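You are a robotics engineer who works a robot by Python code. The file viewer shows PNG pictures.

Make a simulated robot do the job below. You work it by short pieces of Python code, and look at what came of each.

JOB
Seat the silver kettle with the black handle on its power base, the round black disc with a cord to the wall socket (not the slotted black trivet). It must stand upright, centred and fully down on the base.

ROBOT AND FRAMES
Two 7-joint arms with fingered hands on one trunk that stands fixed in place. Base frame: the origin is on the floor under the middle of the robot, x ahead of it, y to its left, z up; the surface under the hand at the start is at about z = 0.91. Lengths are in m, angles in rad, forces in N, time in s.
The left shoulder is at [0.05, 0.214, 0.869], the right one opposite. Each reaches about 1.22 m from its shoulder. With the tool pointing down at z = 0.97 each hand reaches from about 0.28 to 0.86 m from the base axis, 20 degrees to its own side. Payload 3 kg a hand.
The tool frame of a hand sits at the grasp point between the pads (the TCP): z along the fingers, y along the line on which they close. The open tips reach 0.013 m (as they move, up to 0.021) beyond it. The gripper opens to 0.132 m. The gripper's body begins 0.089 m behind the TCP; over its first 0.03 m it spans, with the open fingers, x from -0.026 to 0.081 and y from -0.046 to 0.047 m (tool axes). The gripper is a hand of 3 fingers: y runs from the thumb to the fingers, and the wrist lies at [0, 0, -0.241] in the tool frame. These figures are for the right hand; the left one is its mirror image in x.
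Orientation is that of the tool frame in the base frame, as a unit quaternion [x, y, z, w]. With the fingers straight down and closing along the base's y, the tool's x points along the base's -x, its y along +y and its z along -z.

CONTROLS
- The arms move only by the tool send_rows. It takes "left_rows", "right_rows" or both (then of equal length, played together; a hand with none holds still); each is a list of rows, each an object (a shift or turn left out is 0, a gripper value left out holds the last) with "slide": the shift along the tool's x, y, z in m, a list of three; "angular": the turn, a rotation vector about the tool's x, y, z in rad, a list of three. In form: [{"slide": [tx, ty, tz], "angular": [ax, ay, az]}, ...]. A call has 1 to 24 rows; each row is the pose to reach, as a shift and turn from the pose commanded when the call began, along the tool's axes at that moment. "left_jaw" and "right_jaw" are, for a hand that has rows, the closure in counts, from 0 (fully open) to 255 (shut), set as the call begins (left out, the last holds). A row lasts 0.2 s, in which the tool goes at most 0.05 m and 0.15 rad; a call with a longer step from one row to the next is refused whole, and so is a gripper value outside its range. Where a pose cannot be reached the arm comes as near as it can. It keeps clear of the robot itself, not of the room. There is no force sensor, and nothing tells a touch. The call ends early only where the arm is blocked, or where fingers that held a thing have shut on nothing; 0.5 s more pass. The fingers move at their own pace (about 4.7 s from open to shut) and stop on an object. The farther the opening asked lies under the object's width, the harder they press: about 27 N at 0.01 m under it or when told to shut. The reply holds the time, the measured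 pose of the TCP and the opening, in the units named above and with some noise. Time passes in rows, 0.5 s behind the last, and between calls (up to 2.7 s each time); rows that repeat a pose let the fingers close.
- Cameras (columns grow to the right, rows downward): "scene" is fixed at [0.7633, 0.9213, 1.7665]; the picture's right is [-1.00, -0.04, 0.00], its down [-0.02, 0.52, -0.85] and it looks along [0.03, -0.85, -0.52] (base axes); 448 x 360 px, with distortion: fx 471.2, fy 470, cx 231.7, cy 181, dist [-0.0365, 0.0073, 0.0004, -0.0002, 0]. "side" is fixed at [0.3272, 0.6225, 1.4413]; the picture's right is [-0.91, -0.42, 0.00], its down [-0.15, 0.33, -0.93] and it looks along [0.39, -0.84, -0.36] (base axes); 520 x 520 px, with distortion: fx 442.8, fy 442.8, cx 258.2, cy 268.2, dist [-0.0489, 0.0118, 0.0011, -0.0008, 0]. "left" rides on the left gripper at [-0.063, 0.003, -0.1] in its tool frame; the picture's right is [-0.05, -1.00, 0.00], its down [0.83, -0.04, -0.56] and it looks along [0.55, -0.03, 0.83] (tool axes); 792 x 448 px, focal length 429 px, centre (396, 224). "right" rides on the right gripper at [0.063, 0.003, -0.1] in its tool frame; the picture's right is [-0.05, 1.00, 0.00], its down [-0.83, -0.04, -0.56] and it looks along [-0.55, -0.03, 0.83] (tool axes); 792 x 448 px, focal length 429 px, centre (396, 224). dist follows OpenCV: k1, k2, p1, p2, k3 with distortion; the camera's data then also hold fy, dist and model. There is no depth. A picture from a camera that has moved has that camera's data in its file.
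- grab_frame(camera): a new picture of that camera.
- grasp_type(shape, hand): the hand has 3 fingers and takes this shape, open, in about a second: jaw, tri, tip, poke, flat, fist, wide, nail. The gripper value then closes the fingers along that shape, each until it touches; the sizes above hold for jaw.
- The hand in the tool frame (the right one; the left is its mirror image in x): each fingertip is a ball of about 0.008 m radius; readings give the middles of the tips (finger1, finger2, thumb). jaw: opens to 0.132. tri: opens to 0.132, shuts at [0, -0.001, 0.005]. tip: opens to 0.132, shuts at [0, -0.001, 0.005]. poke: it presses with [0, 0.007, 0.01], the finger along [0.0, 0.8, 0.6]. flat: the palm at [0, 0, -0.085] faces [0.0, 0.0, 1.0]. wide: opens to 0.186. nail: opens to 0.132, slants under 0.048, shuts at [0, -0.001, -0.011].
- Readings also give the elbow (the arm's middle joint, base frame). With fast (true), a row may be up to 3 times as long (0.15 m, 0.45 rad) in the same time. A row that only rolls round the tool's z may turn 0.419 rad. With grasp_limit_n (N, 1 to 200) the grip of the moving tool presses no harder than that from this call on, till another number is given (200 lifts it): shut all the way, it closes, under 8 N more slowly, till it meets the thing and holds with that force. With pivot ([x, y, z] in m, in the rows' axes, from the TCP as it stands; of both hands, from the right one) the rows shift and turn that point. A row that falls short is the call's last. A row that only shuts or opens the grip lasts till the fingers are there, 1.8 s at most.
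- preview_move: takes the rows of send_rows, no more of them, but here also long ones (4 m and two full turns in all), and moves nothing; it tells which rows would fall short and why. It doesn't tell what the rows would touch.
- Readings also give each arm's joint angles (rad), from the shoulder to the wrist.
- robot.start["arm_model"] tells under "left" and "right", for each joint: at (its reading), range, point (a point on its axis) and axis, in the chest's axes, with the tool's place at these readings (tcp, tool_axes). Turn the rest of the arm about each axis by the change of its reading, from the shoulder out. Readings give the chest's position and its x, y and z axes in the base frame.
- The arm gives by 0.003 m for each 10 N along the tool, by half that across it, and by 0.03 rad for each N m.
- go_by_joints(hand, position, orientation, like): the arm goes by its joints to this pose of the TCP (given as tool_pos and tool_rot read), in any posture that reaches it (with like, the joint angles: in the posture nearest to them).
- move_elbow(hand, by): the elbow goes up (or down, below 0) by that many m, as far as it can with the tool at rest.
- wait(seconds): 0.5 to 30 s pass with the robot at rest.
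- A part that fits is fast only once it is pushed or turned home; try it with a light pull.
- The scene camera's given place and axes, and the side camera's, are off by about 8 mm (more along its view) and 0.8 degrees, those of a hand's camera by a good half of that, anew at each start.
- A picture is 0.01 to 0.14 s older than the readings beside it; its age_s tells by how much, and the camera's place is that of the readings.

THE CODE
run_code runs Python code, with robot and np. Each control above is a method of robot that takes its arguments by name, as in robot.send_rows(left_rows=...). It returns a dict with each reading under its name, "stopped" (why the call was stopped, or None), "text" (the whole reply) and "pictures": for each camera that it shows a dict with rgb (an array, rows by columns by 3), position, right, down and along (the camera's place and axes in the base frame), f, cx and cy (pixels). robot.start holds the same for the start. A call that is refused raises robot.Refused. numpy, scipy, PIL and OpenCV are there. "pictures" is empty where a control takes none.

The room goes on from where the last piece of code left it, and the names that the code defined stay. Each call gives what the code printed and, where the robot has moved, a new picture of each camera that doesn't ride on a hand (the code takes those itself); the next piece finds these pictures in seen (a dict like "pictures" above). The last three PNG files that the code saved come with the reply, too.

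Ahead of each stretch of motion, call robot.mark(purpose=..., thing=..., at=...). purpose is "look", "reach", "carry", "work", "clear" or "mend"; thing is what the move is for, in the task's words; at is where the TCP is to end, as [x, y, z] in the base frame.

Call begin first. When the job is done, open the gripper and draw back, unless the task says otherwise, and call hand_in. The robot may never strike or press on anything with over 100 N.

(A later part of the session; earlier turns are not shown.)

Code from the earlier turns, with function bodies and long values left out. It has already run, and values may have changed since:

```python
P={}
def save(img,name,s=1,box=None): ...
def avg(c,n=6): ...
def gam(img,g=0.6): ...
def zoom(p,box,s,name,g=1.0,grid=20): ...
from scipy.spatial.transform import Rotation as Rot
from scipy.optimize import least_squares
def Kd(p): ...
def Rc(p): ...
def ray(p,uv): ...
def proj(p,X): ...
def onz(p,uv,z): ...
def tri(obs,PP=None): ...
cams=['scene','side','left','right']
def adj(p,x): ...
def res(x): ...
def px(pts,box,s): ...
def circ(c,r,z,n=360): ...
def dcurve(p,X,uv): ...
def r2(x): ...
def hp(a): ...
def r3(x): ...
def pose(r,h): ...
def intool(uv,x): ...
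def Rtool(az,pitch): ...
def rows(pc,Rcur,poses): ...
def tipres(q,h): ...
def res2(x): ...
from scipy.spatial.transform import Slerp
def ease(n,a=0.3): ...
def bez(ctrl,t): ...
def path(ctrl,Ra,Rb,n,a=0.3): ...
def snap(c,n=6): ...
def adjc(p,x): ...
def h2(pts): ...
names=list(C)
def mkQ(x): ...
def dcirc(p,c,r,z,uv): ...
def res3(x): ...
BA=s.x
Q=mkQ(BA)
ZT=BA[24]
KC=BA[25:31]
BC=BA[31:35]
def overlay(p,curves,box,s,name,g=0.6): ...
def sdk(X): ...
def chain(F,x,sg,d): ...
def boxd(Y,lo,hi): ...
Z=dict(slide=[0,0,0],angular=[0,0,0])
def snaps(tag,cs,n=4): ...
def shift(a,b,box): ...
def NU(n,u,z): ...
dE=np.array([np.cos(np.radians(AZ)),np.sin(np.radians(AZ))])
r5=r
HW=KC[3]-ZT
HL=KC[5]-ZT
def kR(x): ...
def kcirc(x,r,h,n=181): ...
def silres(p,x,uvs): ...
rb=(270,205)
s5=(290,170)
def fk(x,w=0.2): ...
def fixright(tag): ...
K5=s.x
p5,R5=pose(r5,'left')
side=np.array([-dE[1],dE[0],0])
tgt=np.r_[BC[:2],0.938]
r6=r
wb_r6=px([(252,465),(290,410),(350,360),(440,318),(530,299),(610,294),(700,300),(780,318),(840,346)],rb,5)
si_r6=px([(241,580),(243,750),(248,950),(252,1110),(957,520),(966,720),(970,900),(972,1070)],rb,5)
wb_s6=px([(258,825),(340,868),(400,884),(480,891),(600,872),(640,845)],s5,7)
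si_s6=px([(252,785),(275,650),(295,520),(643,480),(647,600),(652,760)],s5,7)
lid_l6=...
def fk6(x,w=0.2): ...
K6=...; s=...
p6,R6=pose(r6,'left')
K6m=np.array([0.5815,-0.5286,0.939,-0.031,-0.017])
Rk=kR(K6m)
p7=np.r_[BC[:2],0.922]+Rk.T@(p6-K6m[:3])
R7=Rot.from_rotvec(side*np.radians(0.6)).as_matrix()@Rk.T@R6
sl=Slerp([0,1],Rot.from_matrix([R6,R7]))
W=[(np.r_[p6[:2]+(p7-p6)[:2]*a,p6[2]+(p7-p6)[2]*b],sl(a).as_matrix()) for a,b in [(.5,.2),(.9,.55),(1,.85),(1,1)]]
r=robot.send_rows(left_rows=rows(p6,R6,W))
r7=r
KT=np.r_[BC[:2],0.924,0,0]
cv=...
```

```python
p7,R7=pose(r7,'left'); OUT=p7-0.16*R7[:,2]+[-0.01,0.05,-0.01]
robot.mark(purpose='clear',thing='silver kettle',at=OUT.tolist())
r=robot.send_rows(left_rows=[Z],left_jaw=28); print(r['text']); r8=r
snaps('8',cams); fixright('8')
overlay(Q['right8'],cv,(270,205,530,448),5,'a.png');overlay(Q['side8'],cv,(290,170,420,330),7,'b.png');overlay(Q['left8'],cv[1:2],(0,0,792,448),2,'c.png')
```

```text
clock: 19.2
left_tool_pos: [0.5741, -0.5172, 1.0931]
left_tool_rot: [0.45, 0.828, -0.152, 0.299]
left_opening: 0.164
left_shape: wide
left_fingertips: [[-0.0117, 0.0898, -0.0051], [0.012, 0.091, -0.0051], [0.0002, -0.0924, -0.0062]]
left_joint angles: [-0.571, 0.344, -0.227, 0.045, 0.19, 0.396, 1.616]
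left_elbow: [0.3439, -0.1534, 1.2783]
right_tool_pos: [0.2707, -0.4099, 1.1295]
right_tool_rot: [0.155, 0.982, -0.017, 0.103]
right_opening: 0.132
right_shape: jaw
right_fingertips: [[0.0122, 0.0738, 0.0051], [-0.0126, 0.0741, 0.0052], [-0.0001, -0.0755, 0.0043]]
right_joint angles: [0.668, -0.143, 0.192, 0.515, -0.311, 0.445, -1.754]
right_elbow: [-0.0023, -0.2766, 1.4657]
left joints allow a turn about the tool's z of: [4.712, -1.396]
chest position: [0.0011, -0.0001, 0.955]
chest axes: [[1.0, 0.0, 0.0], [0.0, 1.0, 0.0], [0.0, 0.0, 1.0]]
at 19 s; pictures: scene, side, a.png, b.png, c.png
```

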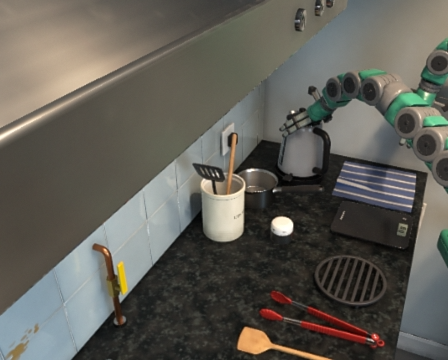

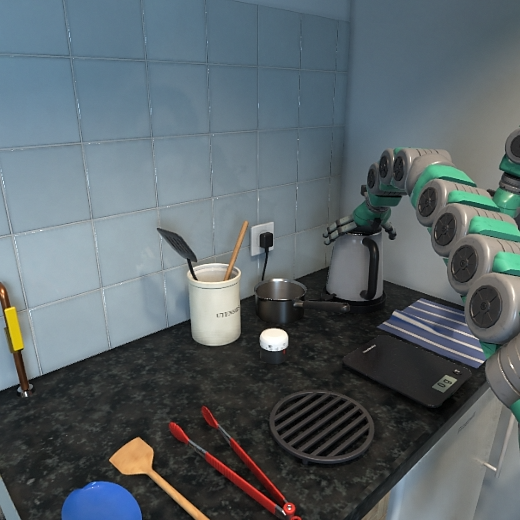

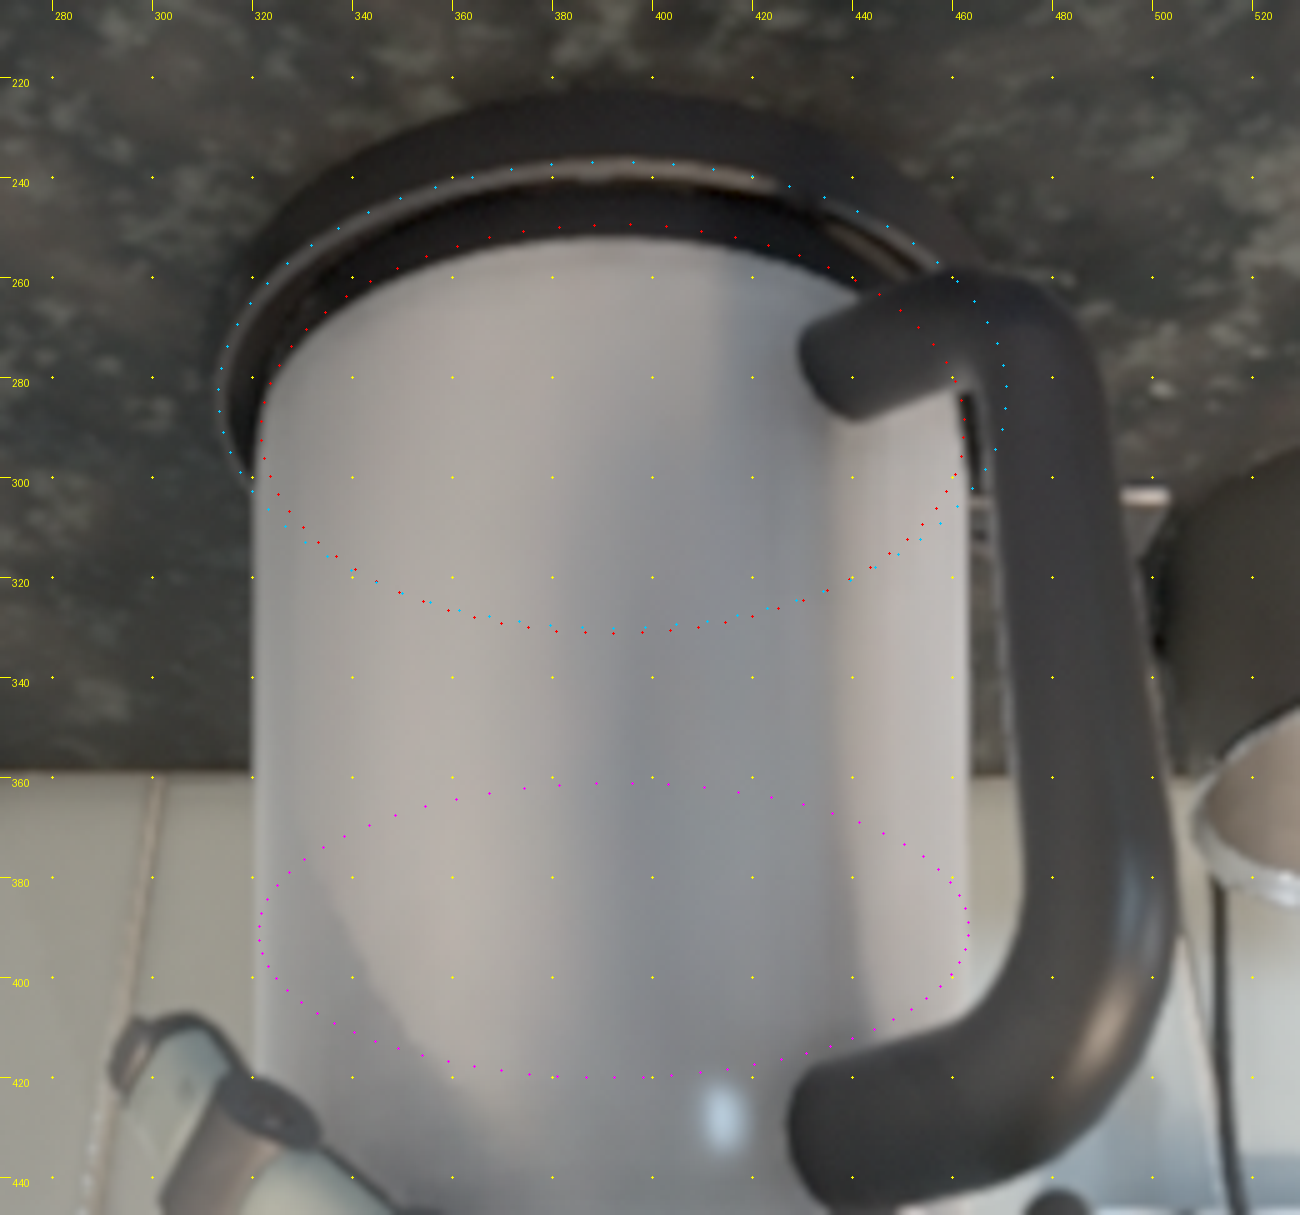

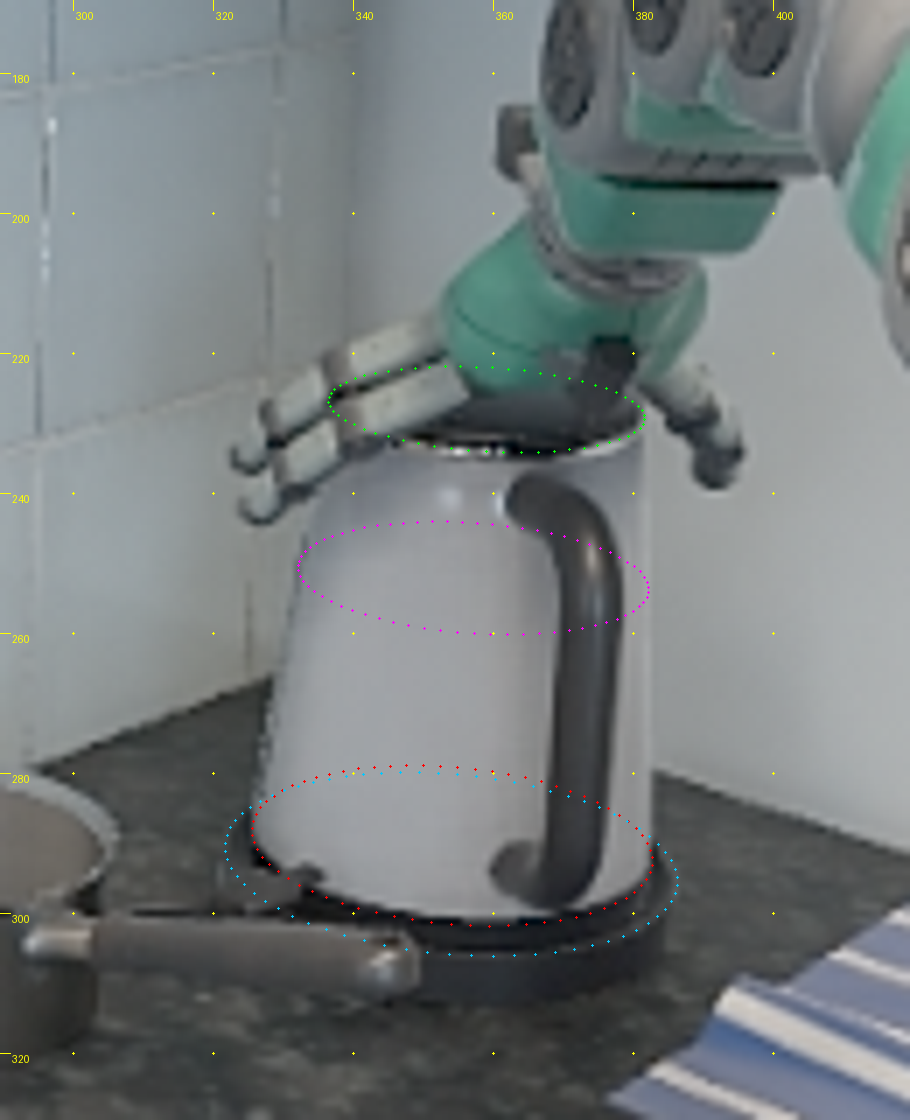

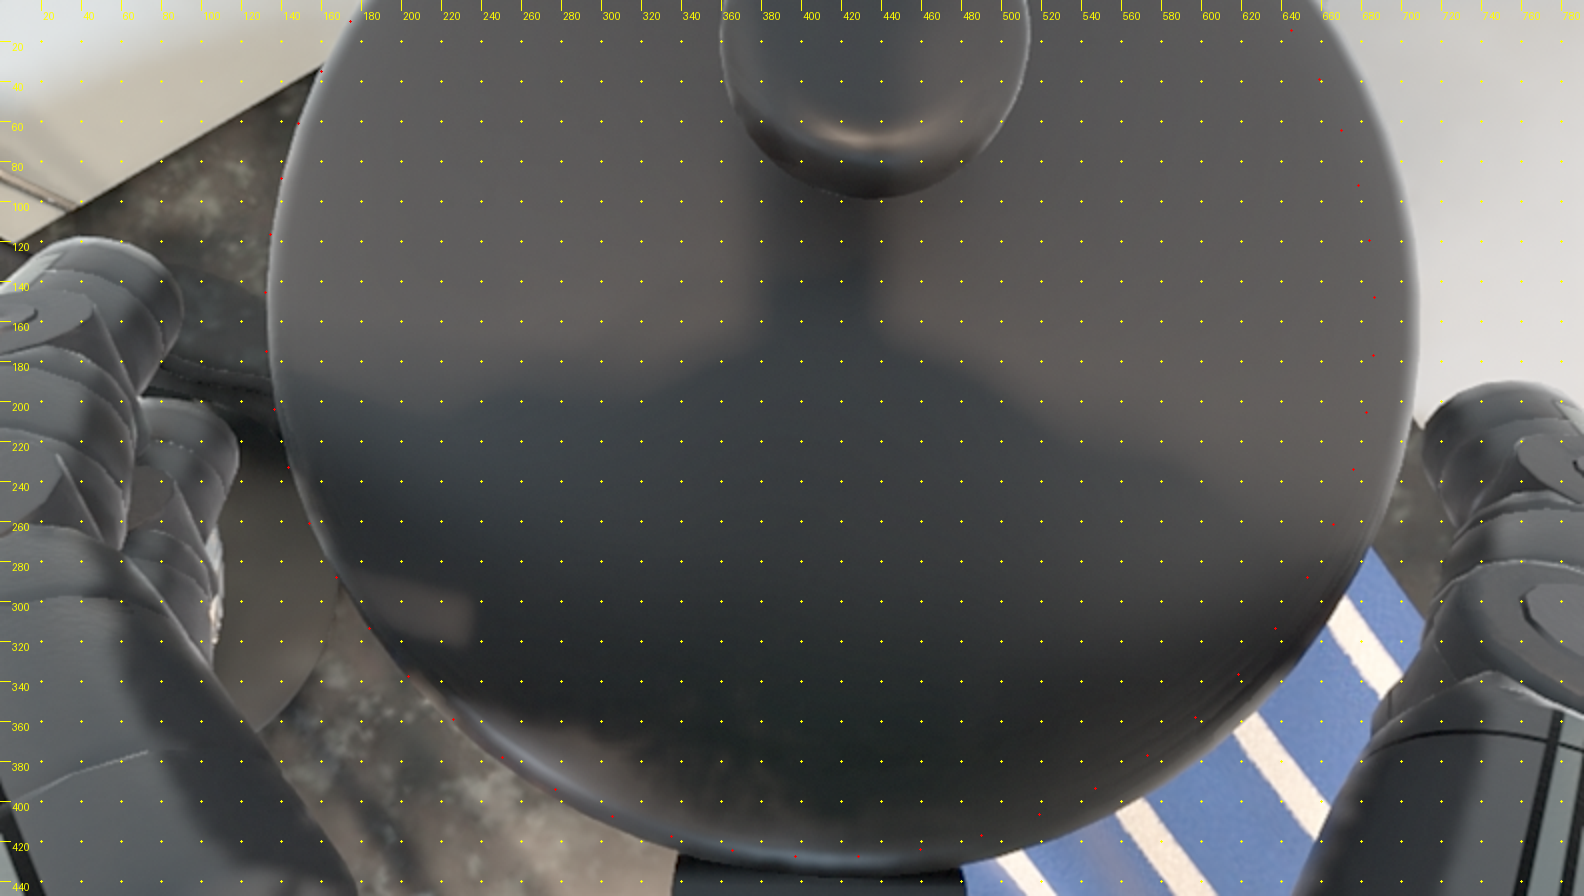

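```python
wb_r8=px([(262,412),(300,348),(360,300),(440,262),(530,241),(610,235),(700,241),(780,260),(850,291)],rb,5)
si_r8=px([(252,520),(252,750),(252,950),(253,1040),(963,450),(968,600),(971,750),(971,950)],rb,5)
wb_s8=px([(258,855),(340,898),(400,912),(480,919),(600,902),(645,868)],s5,7)
si_s8=px([(253,810),(275,675),(298,560),(648,520),(650,640),(652,760)],s5,7)
lid_l8=h2([(358,5),(310,100),(280,195),(267,330),(285,470),(340,590),(415,685),(520,772),(660,848),(810,876),(950,870),(1100,822),(1250,715),(1365,555),(1419,320),(1400,180),(1360,80),(1312,5)])
def fk8(x,w=0.2):
    return np.r_[dcurve(Q['right8'],kcirc(x,KC[2],HW),wb_r8),silres(Q['right8'],x,si_r8),dcurve(Q['side8'],kcirc(x,KC[2],HW),wb_s8),silres(Q['side8'],x,si_s8),w*dcurve(Q['left8'],kcirc(x,KC[4],HL),lid_l8)]
for w in (0.05,0):
    s=least_squares(fk8,KT,x_scale=.01,args=(w,)); K8=s.x; up=kR(K8)[:,2]
    print(w,K8,K8[:2]-BC[:2],'tilt fwd',np.degrees(up[:2]@dE),'side',np.degrees(up[:2]@[-dE[1],dE[0]]))
p8,R8=pose(r8,'left'); OUT=p8-0.15*R8[:,2]+[0.01,0.06,0.0]
LP=path([p8,p8-0.13*R8[:,2],OUT],R8,R8,8,0.35)
print(OUT,robot.preview_move(left_rows=rows(p8,R8,LP))['text'])
```

```text
0.05 [ 0.5786 -0.5247  0.9269 -0.0107 -0.022 ] [ 0.002  -0.0016] tilt fwd -1.2020986509014175 side -0.7210880393861744
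0 [ 0.5783 -0.5247  0.9268 -0.011  -0.0163] [ 0.0017 -0.0016] tilt fwd -1.0372206362956014 side -0.4410838435330542
[ 0.5304 -0.3791  1.2094] every row is in reach
left fingertips at the last pose, as now bent (base frame): [[0.609, -0.334, 1.223], [0.6, -0.318, 1.208], [0.451, -0.425, 1.214]]
at 19 s; pictures: scene, side
```

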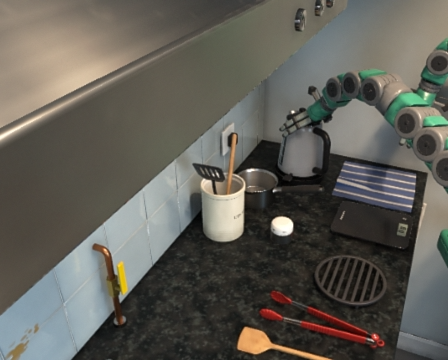

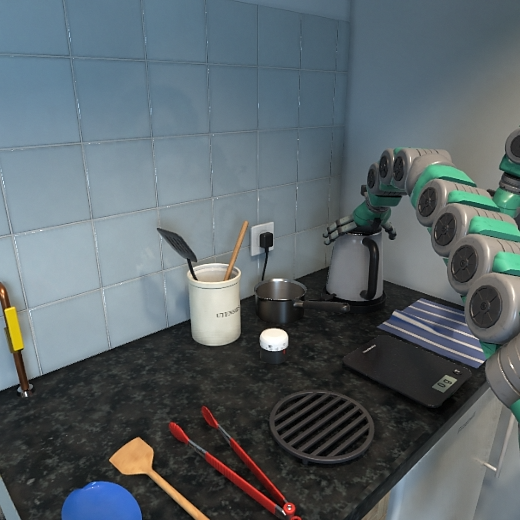

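```python
Ro=Rtool(-60,39); OUT=np.r_[BC[:2]+0.15*np.array([np.cos(np.radians(112)),np.sin(np.radians(112))]),1.225]
robot.mark(purpose='clear',thing='silver kettle',at=OUT.tolist())
LP=path([p8,p8-0.11*R8[:,2],OUT],R8,Ro,8,0.35)
t=robot.preview_move(left_rows=rows(p8,R8,LP))['text']; print(t)
assert t.startswith('every')
r=robot.send_rows(left_rows=rows(p8,R8,LP)); print(r['text']); r9=r
snaps('9',cams,10); fixright('9')
zoom(Q['left9'],(0,0,792,448),2,'a.png',0.55,0)
zoom(Q['right9'],(290,205,510,345),7,'b.png',0.45,0)
zoom(Q['side9'],(300,200,410,325),9,'c.png',0.5,0)
```

```text
every row is in reach
left fingertips at the last pose, as now bent (base frame): [[0.601, -0.341, 1.238], [0.594, -0.328, 1.22], [0.438, -0.424, 1.231]]
clock: 21.3
left_tool_pos: [0.5203, -0.3841, 1.2247]
left_tool_rot: [0.451, 0.782, -0.217, 0.371]
left_opening: 0.1639
left_shape: wide
left_fingertips: [[-0.0125, 0.0907, -0.0062], [0.012, 0.091, -0.0051], [0.0002, -0.0924, -0.0062]]
left_joint angles: [-0.681, 0.12, -0.106, 0.307, 0.559, 0.237, 1.105]
left_elbow: [0.2353, -0.0153, 1.4296]
right_tool_pos: [0.2706, -0.41, 1.1295]
right_tool_rot: [0.155, 0.982, -0.016, 0.104]
right_opening: 0.132
right_shape: jaw
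right_fingertips: [[0.0122, 0.0738, 0.0051], [-0.0126, 0.0741, 0.0052], [-0.0001, -0.0755, 0.0043]]
right_joint angles: [0.668, -0.143, 0.192, 0.515, -0.311, 0.445, -1.754]
right_elbow: [-0.0023, -0.2766, 1.4657]
left joints allow a turn about the tool's z of: [4.538, -1.92]
chest position: [0.0011, -0.0001, 0.955]
chest axes: [[1.0, 0.0, 0.0], [0.0, 1.0, 0.0], [0.0, 0.0, 1.0]]
at 21 s; pictures: scene, side, a.png, b.png, c.png
```

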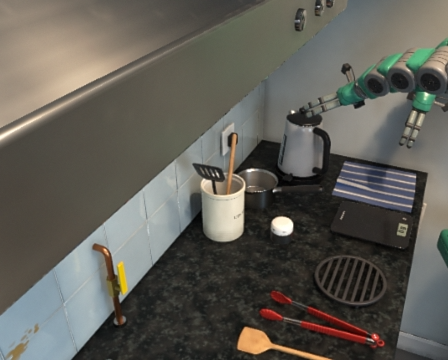

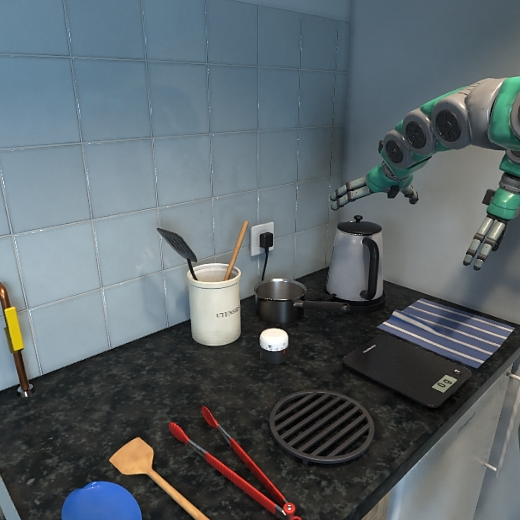

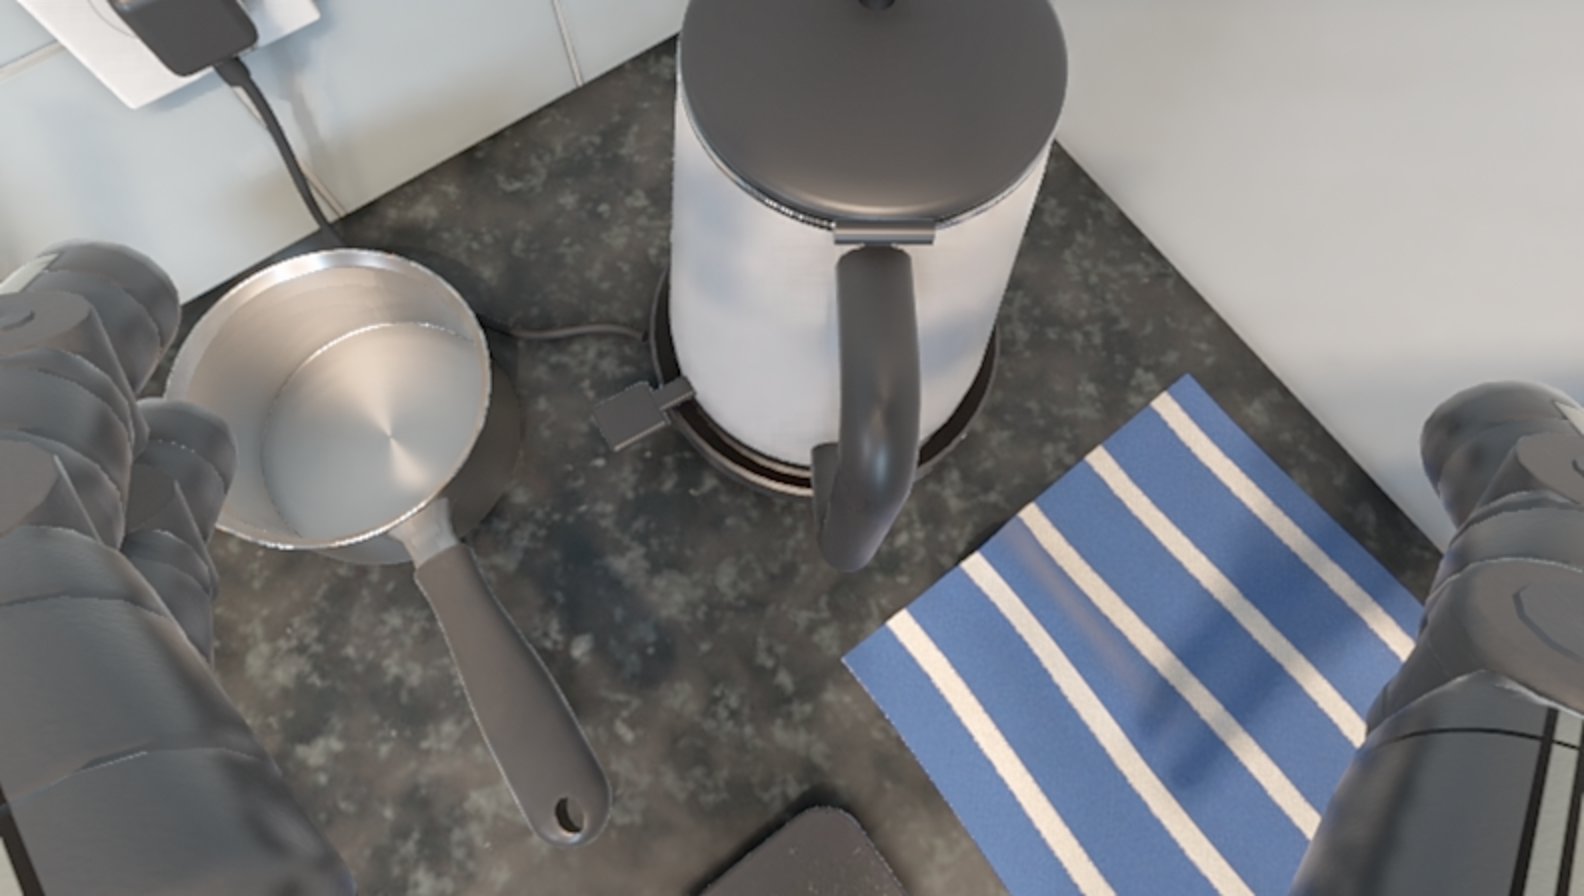

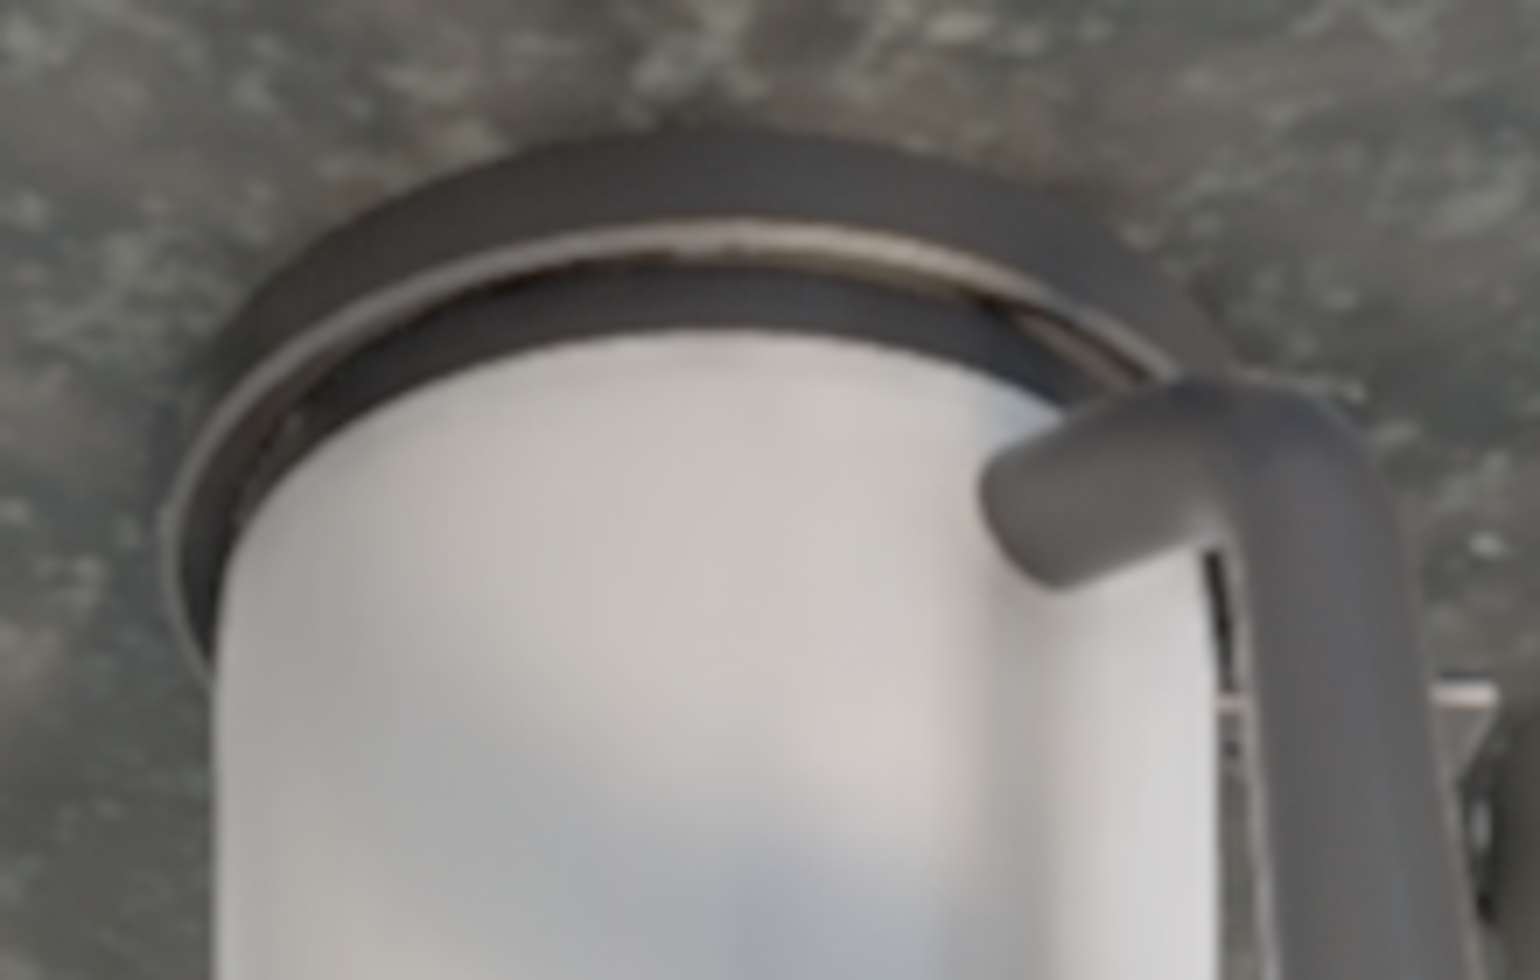

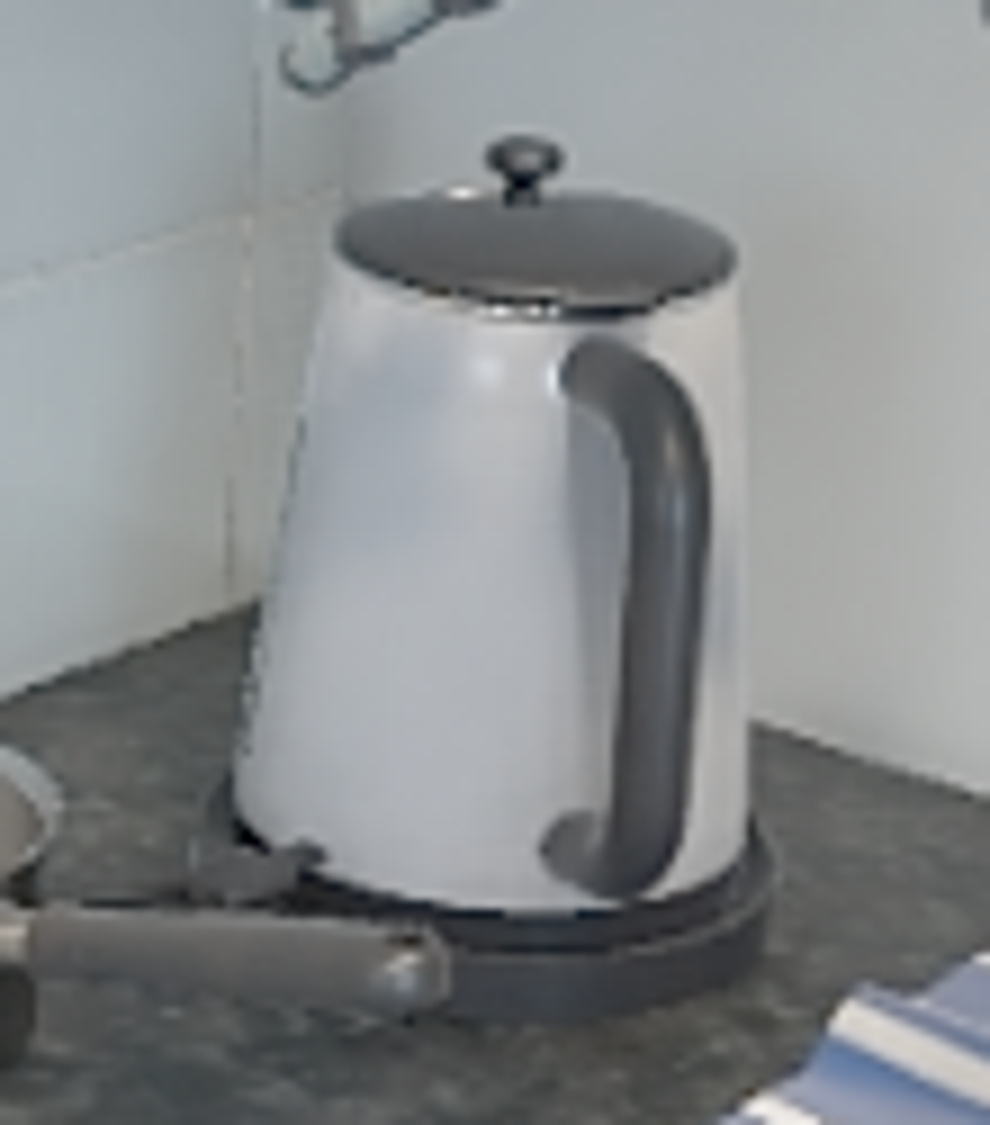

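```python
zoom(Q['left9'],(285,110,515,290),7,'a.png',0.45,0)
zoom(Q['left9'],(325,0,545,135),7,'b.png',0.6,0)
zoom(Q['scene9'],(260,95,345,195),11,'c.png',0.55,0)
```

```text
at 21 s; pictures: a.png, b.png, c.png
```

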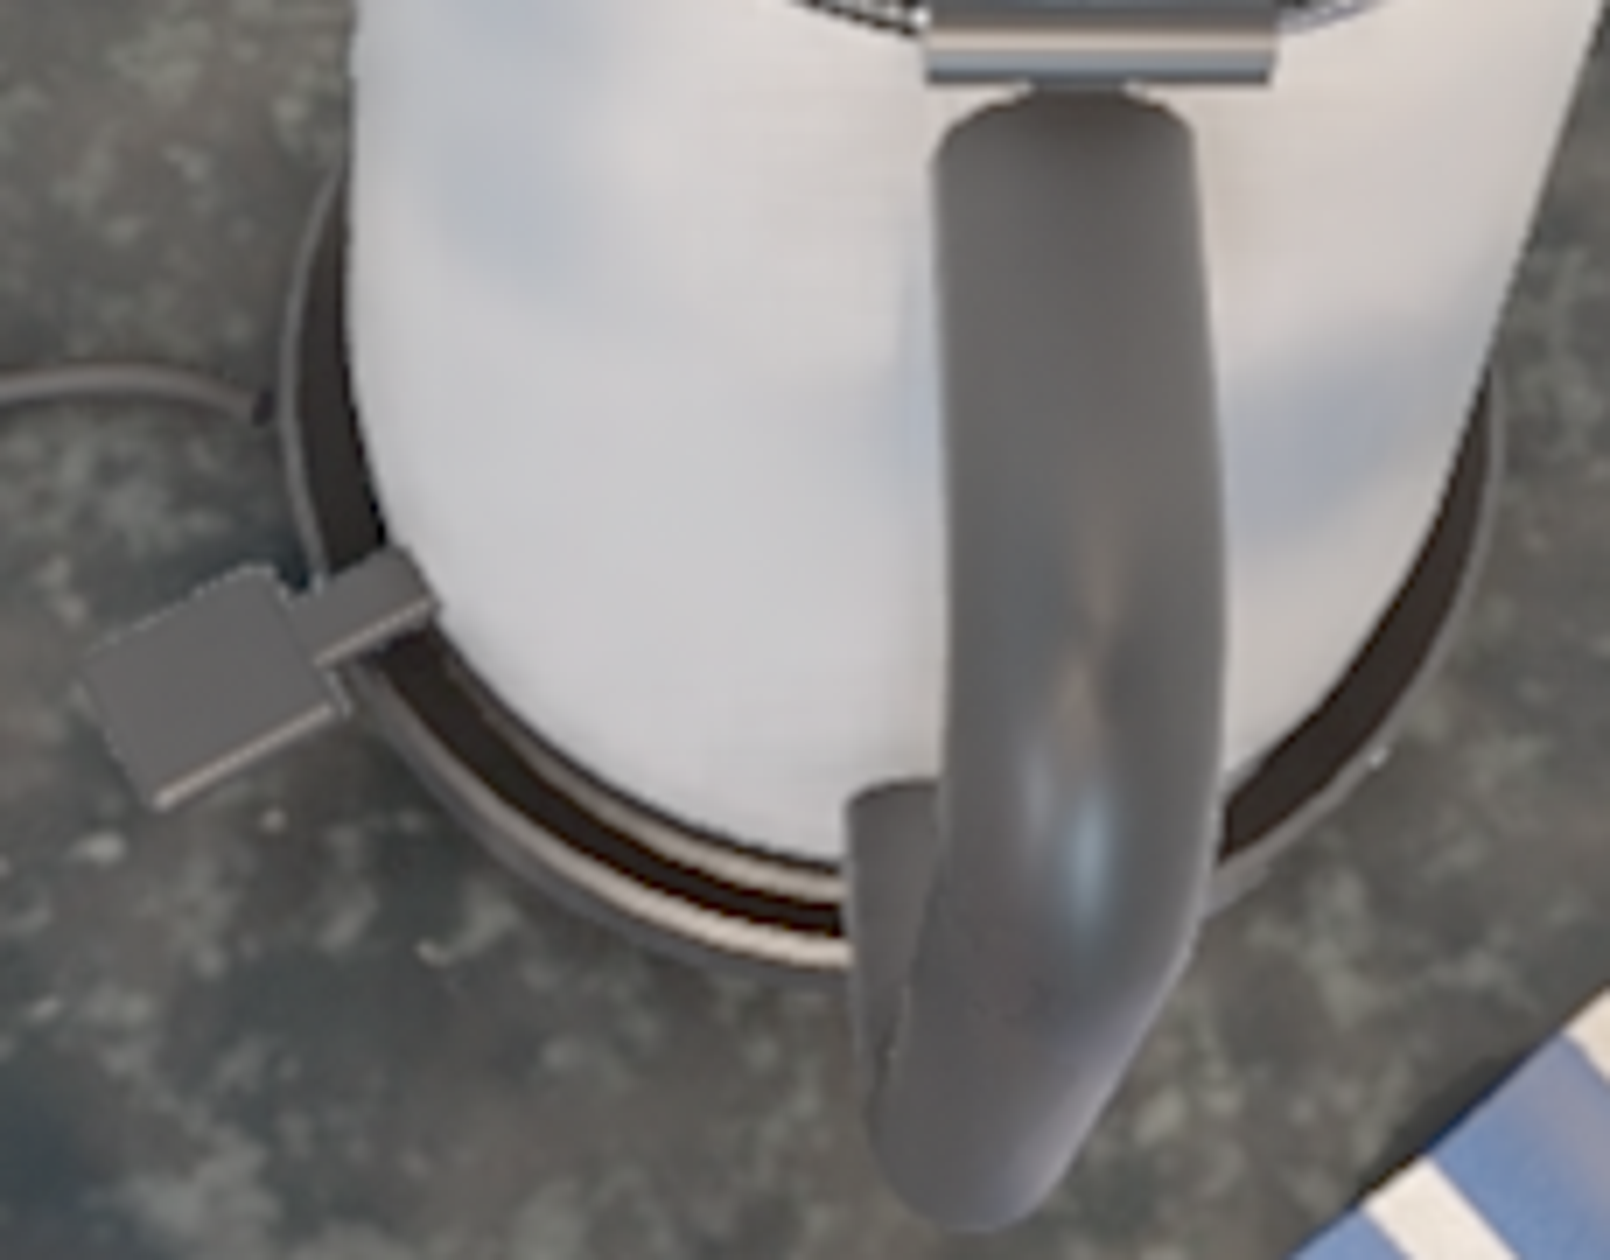

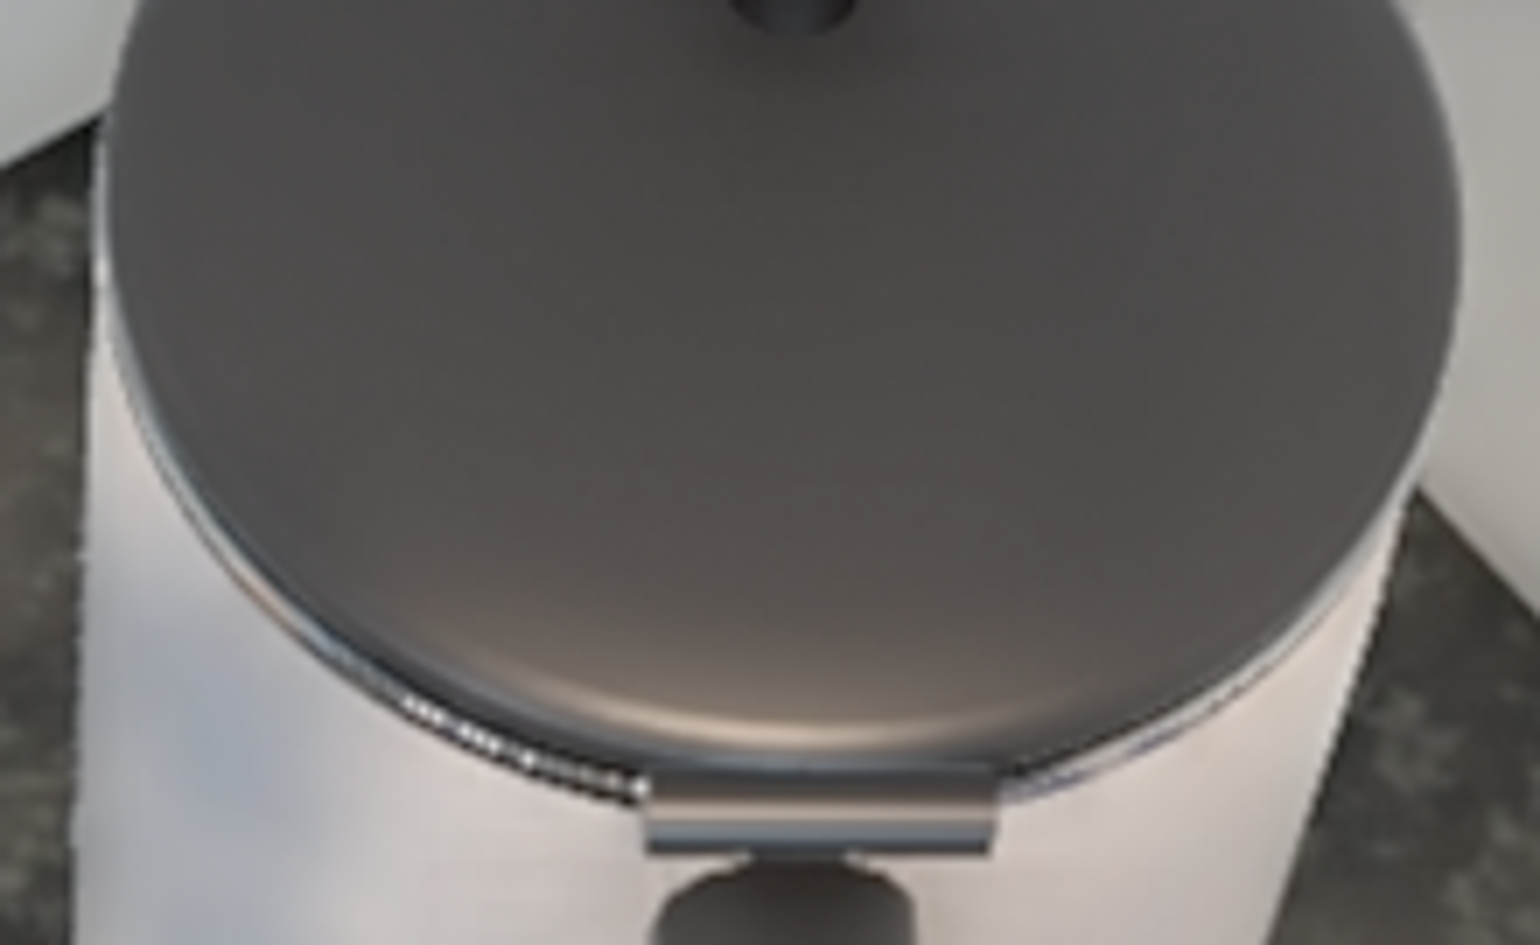

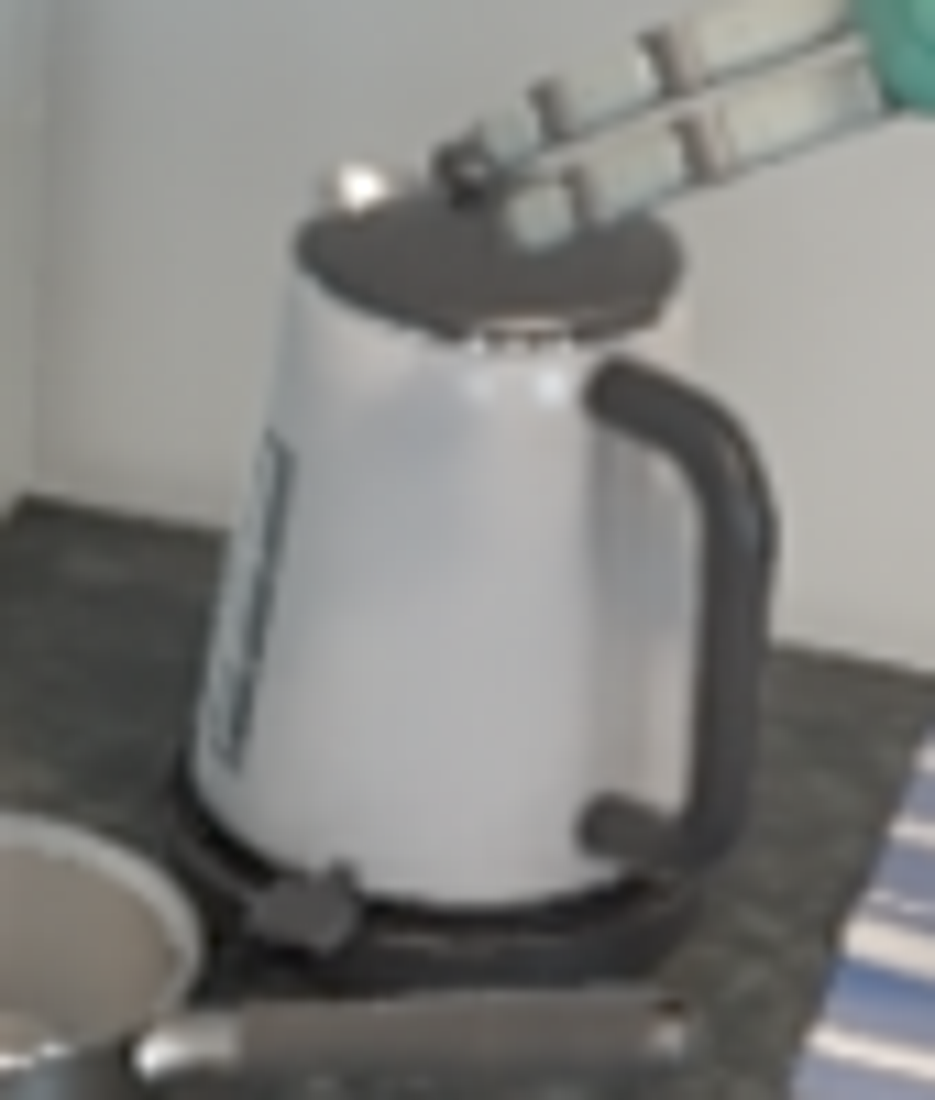

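```python
la=(285,110); lb=(325,0); s9=(300,200); c9=(260,95)
wb_l9=px([(362,440),(385,525),(460,640),(540,722),(640,795),(740,840),(830,860),(1240,783),(1320,700),(1390,600),(1435,510)],la,7)
rim_l9=px([(330,180),(290,290),(279,400),(295,520),(385,715),(480,815),(600,895),(720,947),(835,967),(1230,895),(1340,803),(1430,690),(1490,560),(1505,440)],la,7)
lid_l9=px([(142,5),(106,150),(125,330),(200,495),(320,625),(450,710),(600,768),(1040,765),(1200,688),(1330,570),(1420,440),(1463,260),(1440,100),(1397,5)],lb,7)
lid_l2=h2([(355,5),(295,100),(254,195),(241,300),(270,450),(340,575),(430,672),(540,748),(660,798),(820,816),(950,810),(1080,765),(1200,690),(1310,565),(1382,330),(1360,180),(1310,80),(1250,5)])
lid_s9=px([(335,240),(370,205),(380,275),(470,297),(600,308),(690,295),(738,258),(690,215),(600,194)],s9,9)
lid_c9=px([(294,245),(330,210),(340,295),(420,325),(600,335),(660,305),(683,260)],c9,11)
wb_c9=px([(200,800),(260,855),(400,898),(480,906),(560,900),(620,880)],c9,11)
raw={k:adjc(Q[k],np.zeros(6)) for k in ['left2','left8','left9']}
def unadj(q,x):
    p=dict(q); M=Rot.from_rotvec(x[3:6]).as_matrix()@Rc(q); p['right'],p['down'],p['along']=M; p['position']=q['position']-M.T@x[:3]; return p
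raw={k:unadj(v,BA[12:18]) for k,v in raw.items()}
nB=len(BA); iT1=names.index('towel1'); iT4=names.index('towel4'); iP=names.index('panhole')
def res4(x):
    b=x[:nB]; e=x[nB:nB+18].reshape(3,6); kf=x[nB+18:]; q=mkQ(b); k=b[25:31]; bs=b[31:35]; X=b[47:].reshape(-1,3)
    for i,n_ in enumerate(['left2','left8','left9']): q[n_]=adjc(adjc(raw[n_],b[12:18]),e[i])
    r=list(res3(b))+list((e/([.001]*3+[.002]*3)).ravel())
    r+=list(dcirc(q['left2'],k[:2],k[4],k[5],lid_l2)/4)
    wb=kcirc(kf,k[2],k[3]-b[24]); ld=kcirc(kf,k[4],k[5]-b[24])
    r+=list(dcurve(q['left8'],ld,lid_l8)/4)+list(dcurve(q['left9'],ld,lid_l9)/1.5)+list(dcurve(q['left9'],wb,wb_l9))+list(dcirc(q['left9'],bs[:2],bs[2],bs[3],rim_l9))
    r+=list(dcurve(q['right1'],wb,wb_r8))+list(dcurve(q['side'],wb,wb_s8))+list(dcurve(q['side'],ld,lid_s9))+list(dcurve(q['scene'],wb,wb_c9))+list(dcurve(q['scene'],ld,lid_c9))
    r+=list(proj(q['left9'],X[iT1])[0]-h2([(842,659)])[0])+list(proj(q['left9'],X[iT4])[0]-h2([(1189,373)])[0])+list((proj(q['left9'],X[iP])[0]-h2([(568,815)])[0])/2)
    return np.array(r)
s=least_squares(res4,np.r_[BA,np.zeros(18),K8],x_scale=0.005,max_nfev=12)
kf=s.x[nB+18:]; up=kR(kf)[:,2]; cov=np.linalg.inv(s.jac.T@s.jac)
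print(s.cost,'zt',s.x[24],'kettle0',s.x[25:31],'base',s.x[31:35]); print(kf,'sd',np.sqrt(np.diag(cov))[-5:],'offset',kf[:2]-s.x[31:33],'rise',kf[2]-s.x[24],'tilt fwd',np.degrees(up[:2]@dE),'side',np.degrees(up[:2]@[-dE[1],dE[0]]))
print(s.x[nB:nB+18].reshape(3,6),s.fun[-6:])
d=np.abs(Q['side9']['rgb']/Q['side9']['rgb'][380:].mean()-P['side']['rgb']/P['side']['rgb'][380:].mean())*P['side']['rgb'][380:].mean(); save(np.clip(d*4,0,255),'a.png',2)
```

```text
58.46248768402162 zt 0.9099108380036735 kettle0 [0.9377 0.0659 0.0791 0.927  0.059  1.1087] base [ 0.5752 -0.5226  0.0901  0.9334]
[ 0.5753 -0.5242  0.9262 -0.0064 -0.0009] sd [0.001  0.0011 0.002  0.0049 0.0041] offset [ 0.0001 -0.0016] rise 0.01625667921130458 tilt fwd -0.3357540241328442 side 0.15851655191577346
[[-0.0008 -0.0009  0.0001  0.0004 -0.0004 -0.0001]
 [-0.0004  0.0001  0.0001  0.     -0.0002 -0.    ]
 [-0.0009 -0.0008  0.0004  0.0013 -0.0017  0.    ]] [-0.262   1.1463 -0.3157  0.1644  0.0663 -0.0884]
at 21 s; pictures: a.png
```

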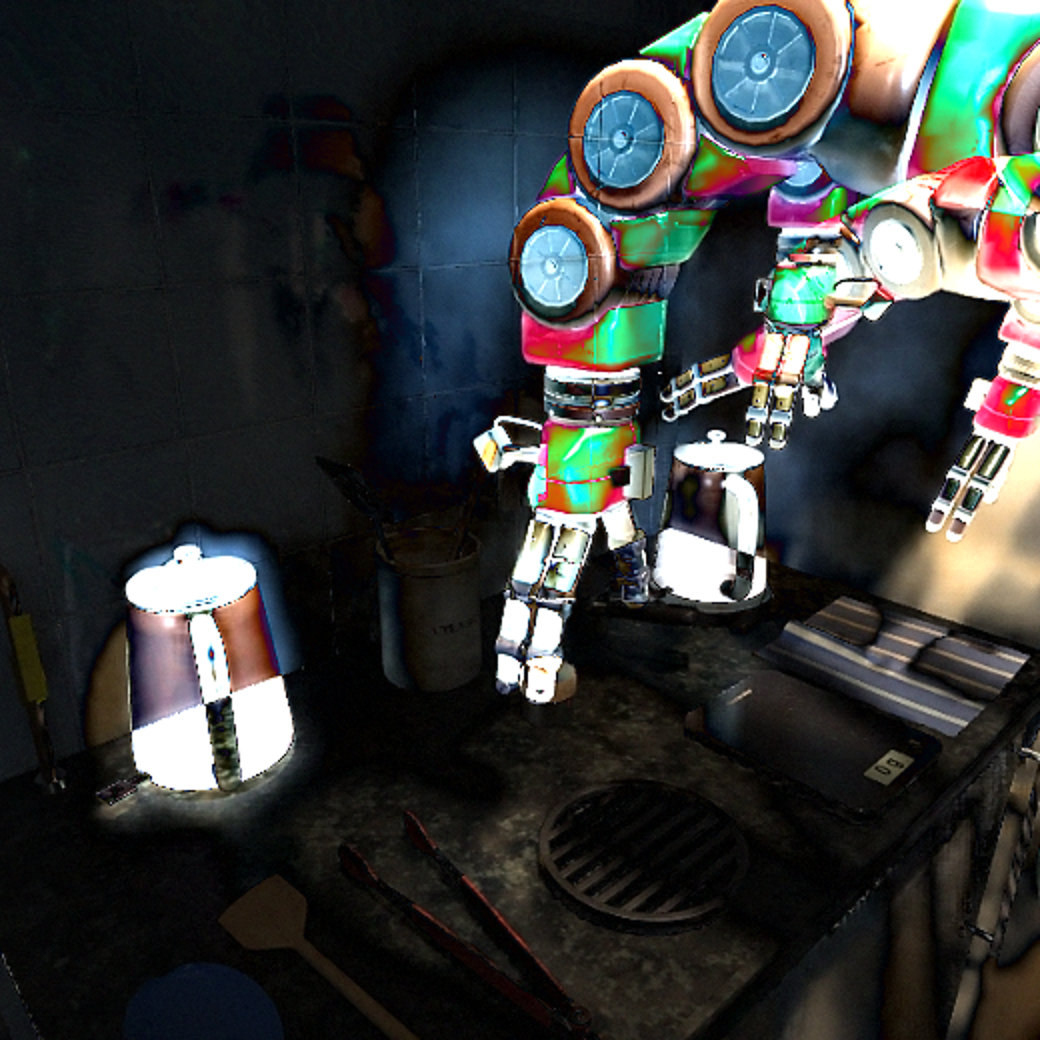

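Request:
hand_in()

```text
Handed in.
```

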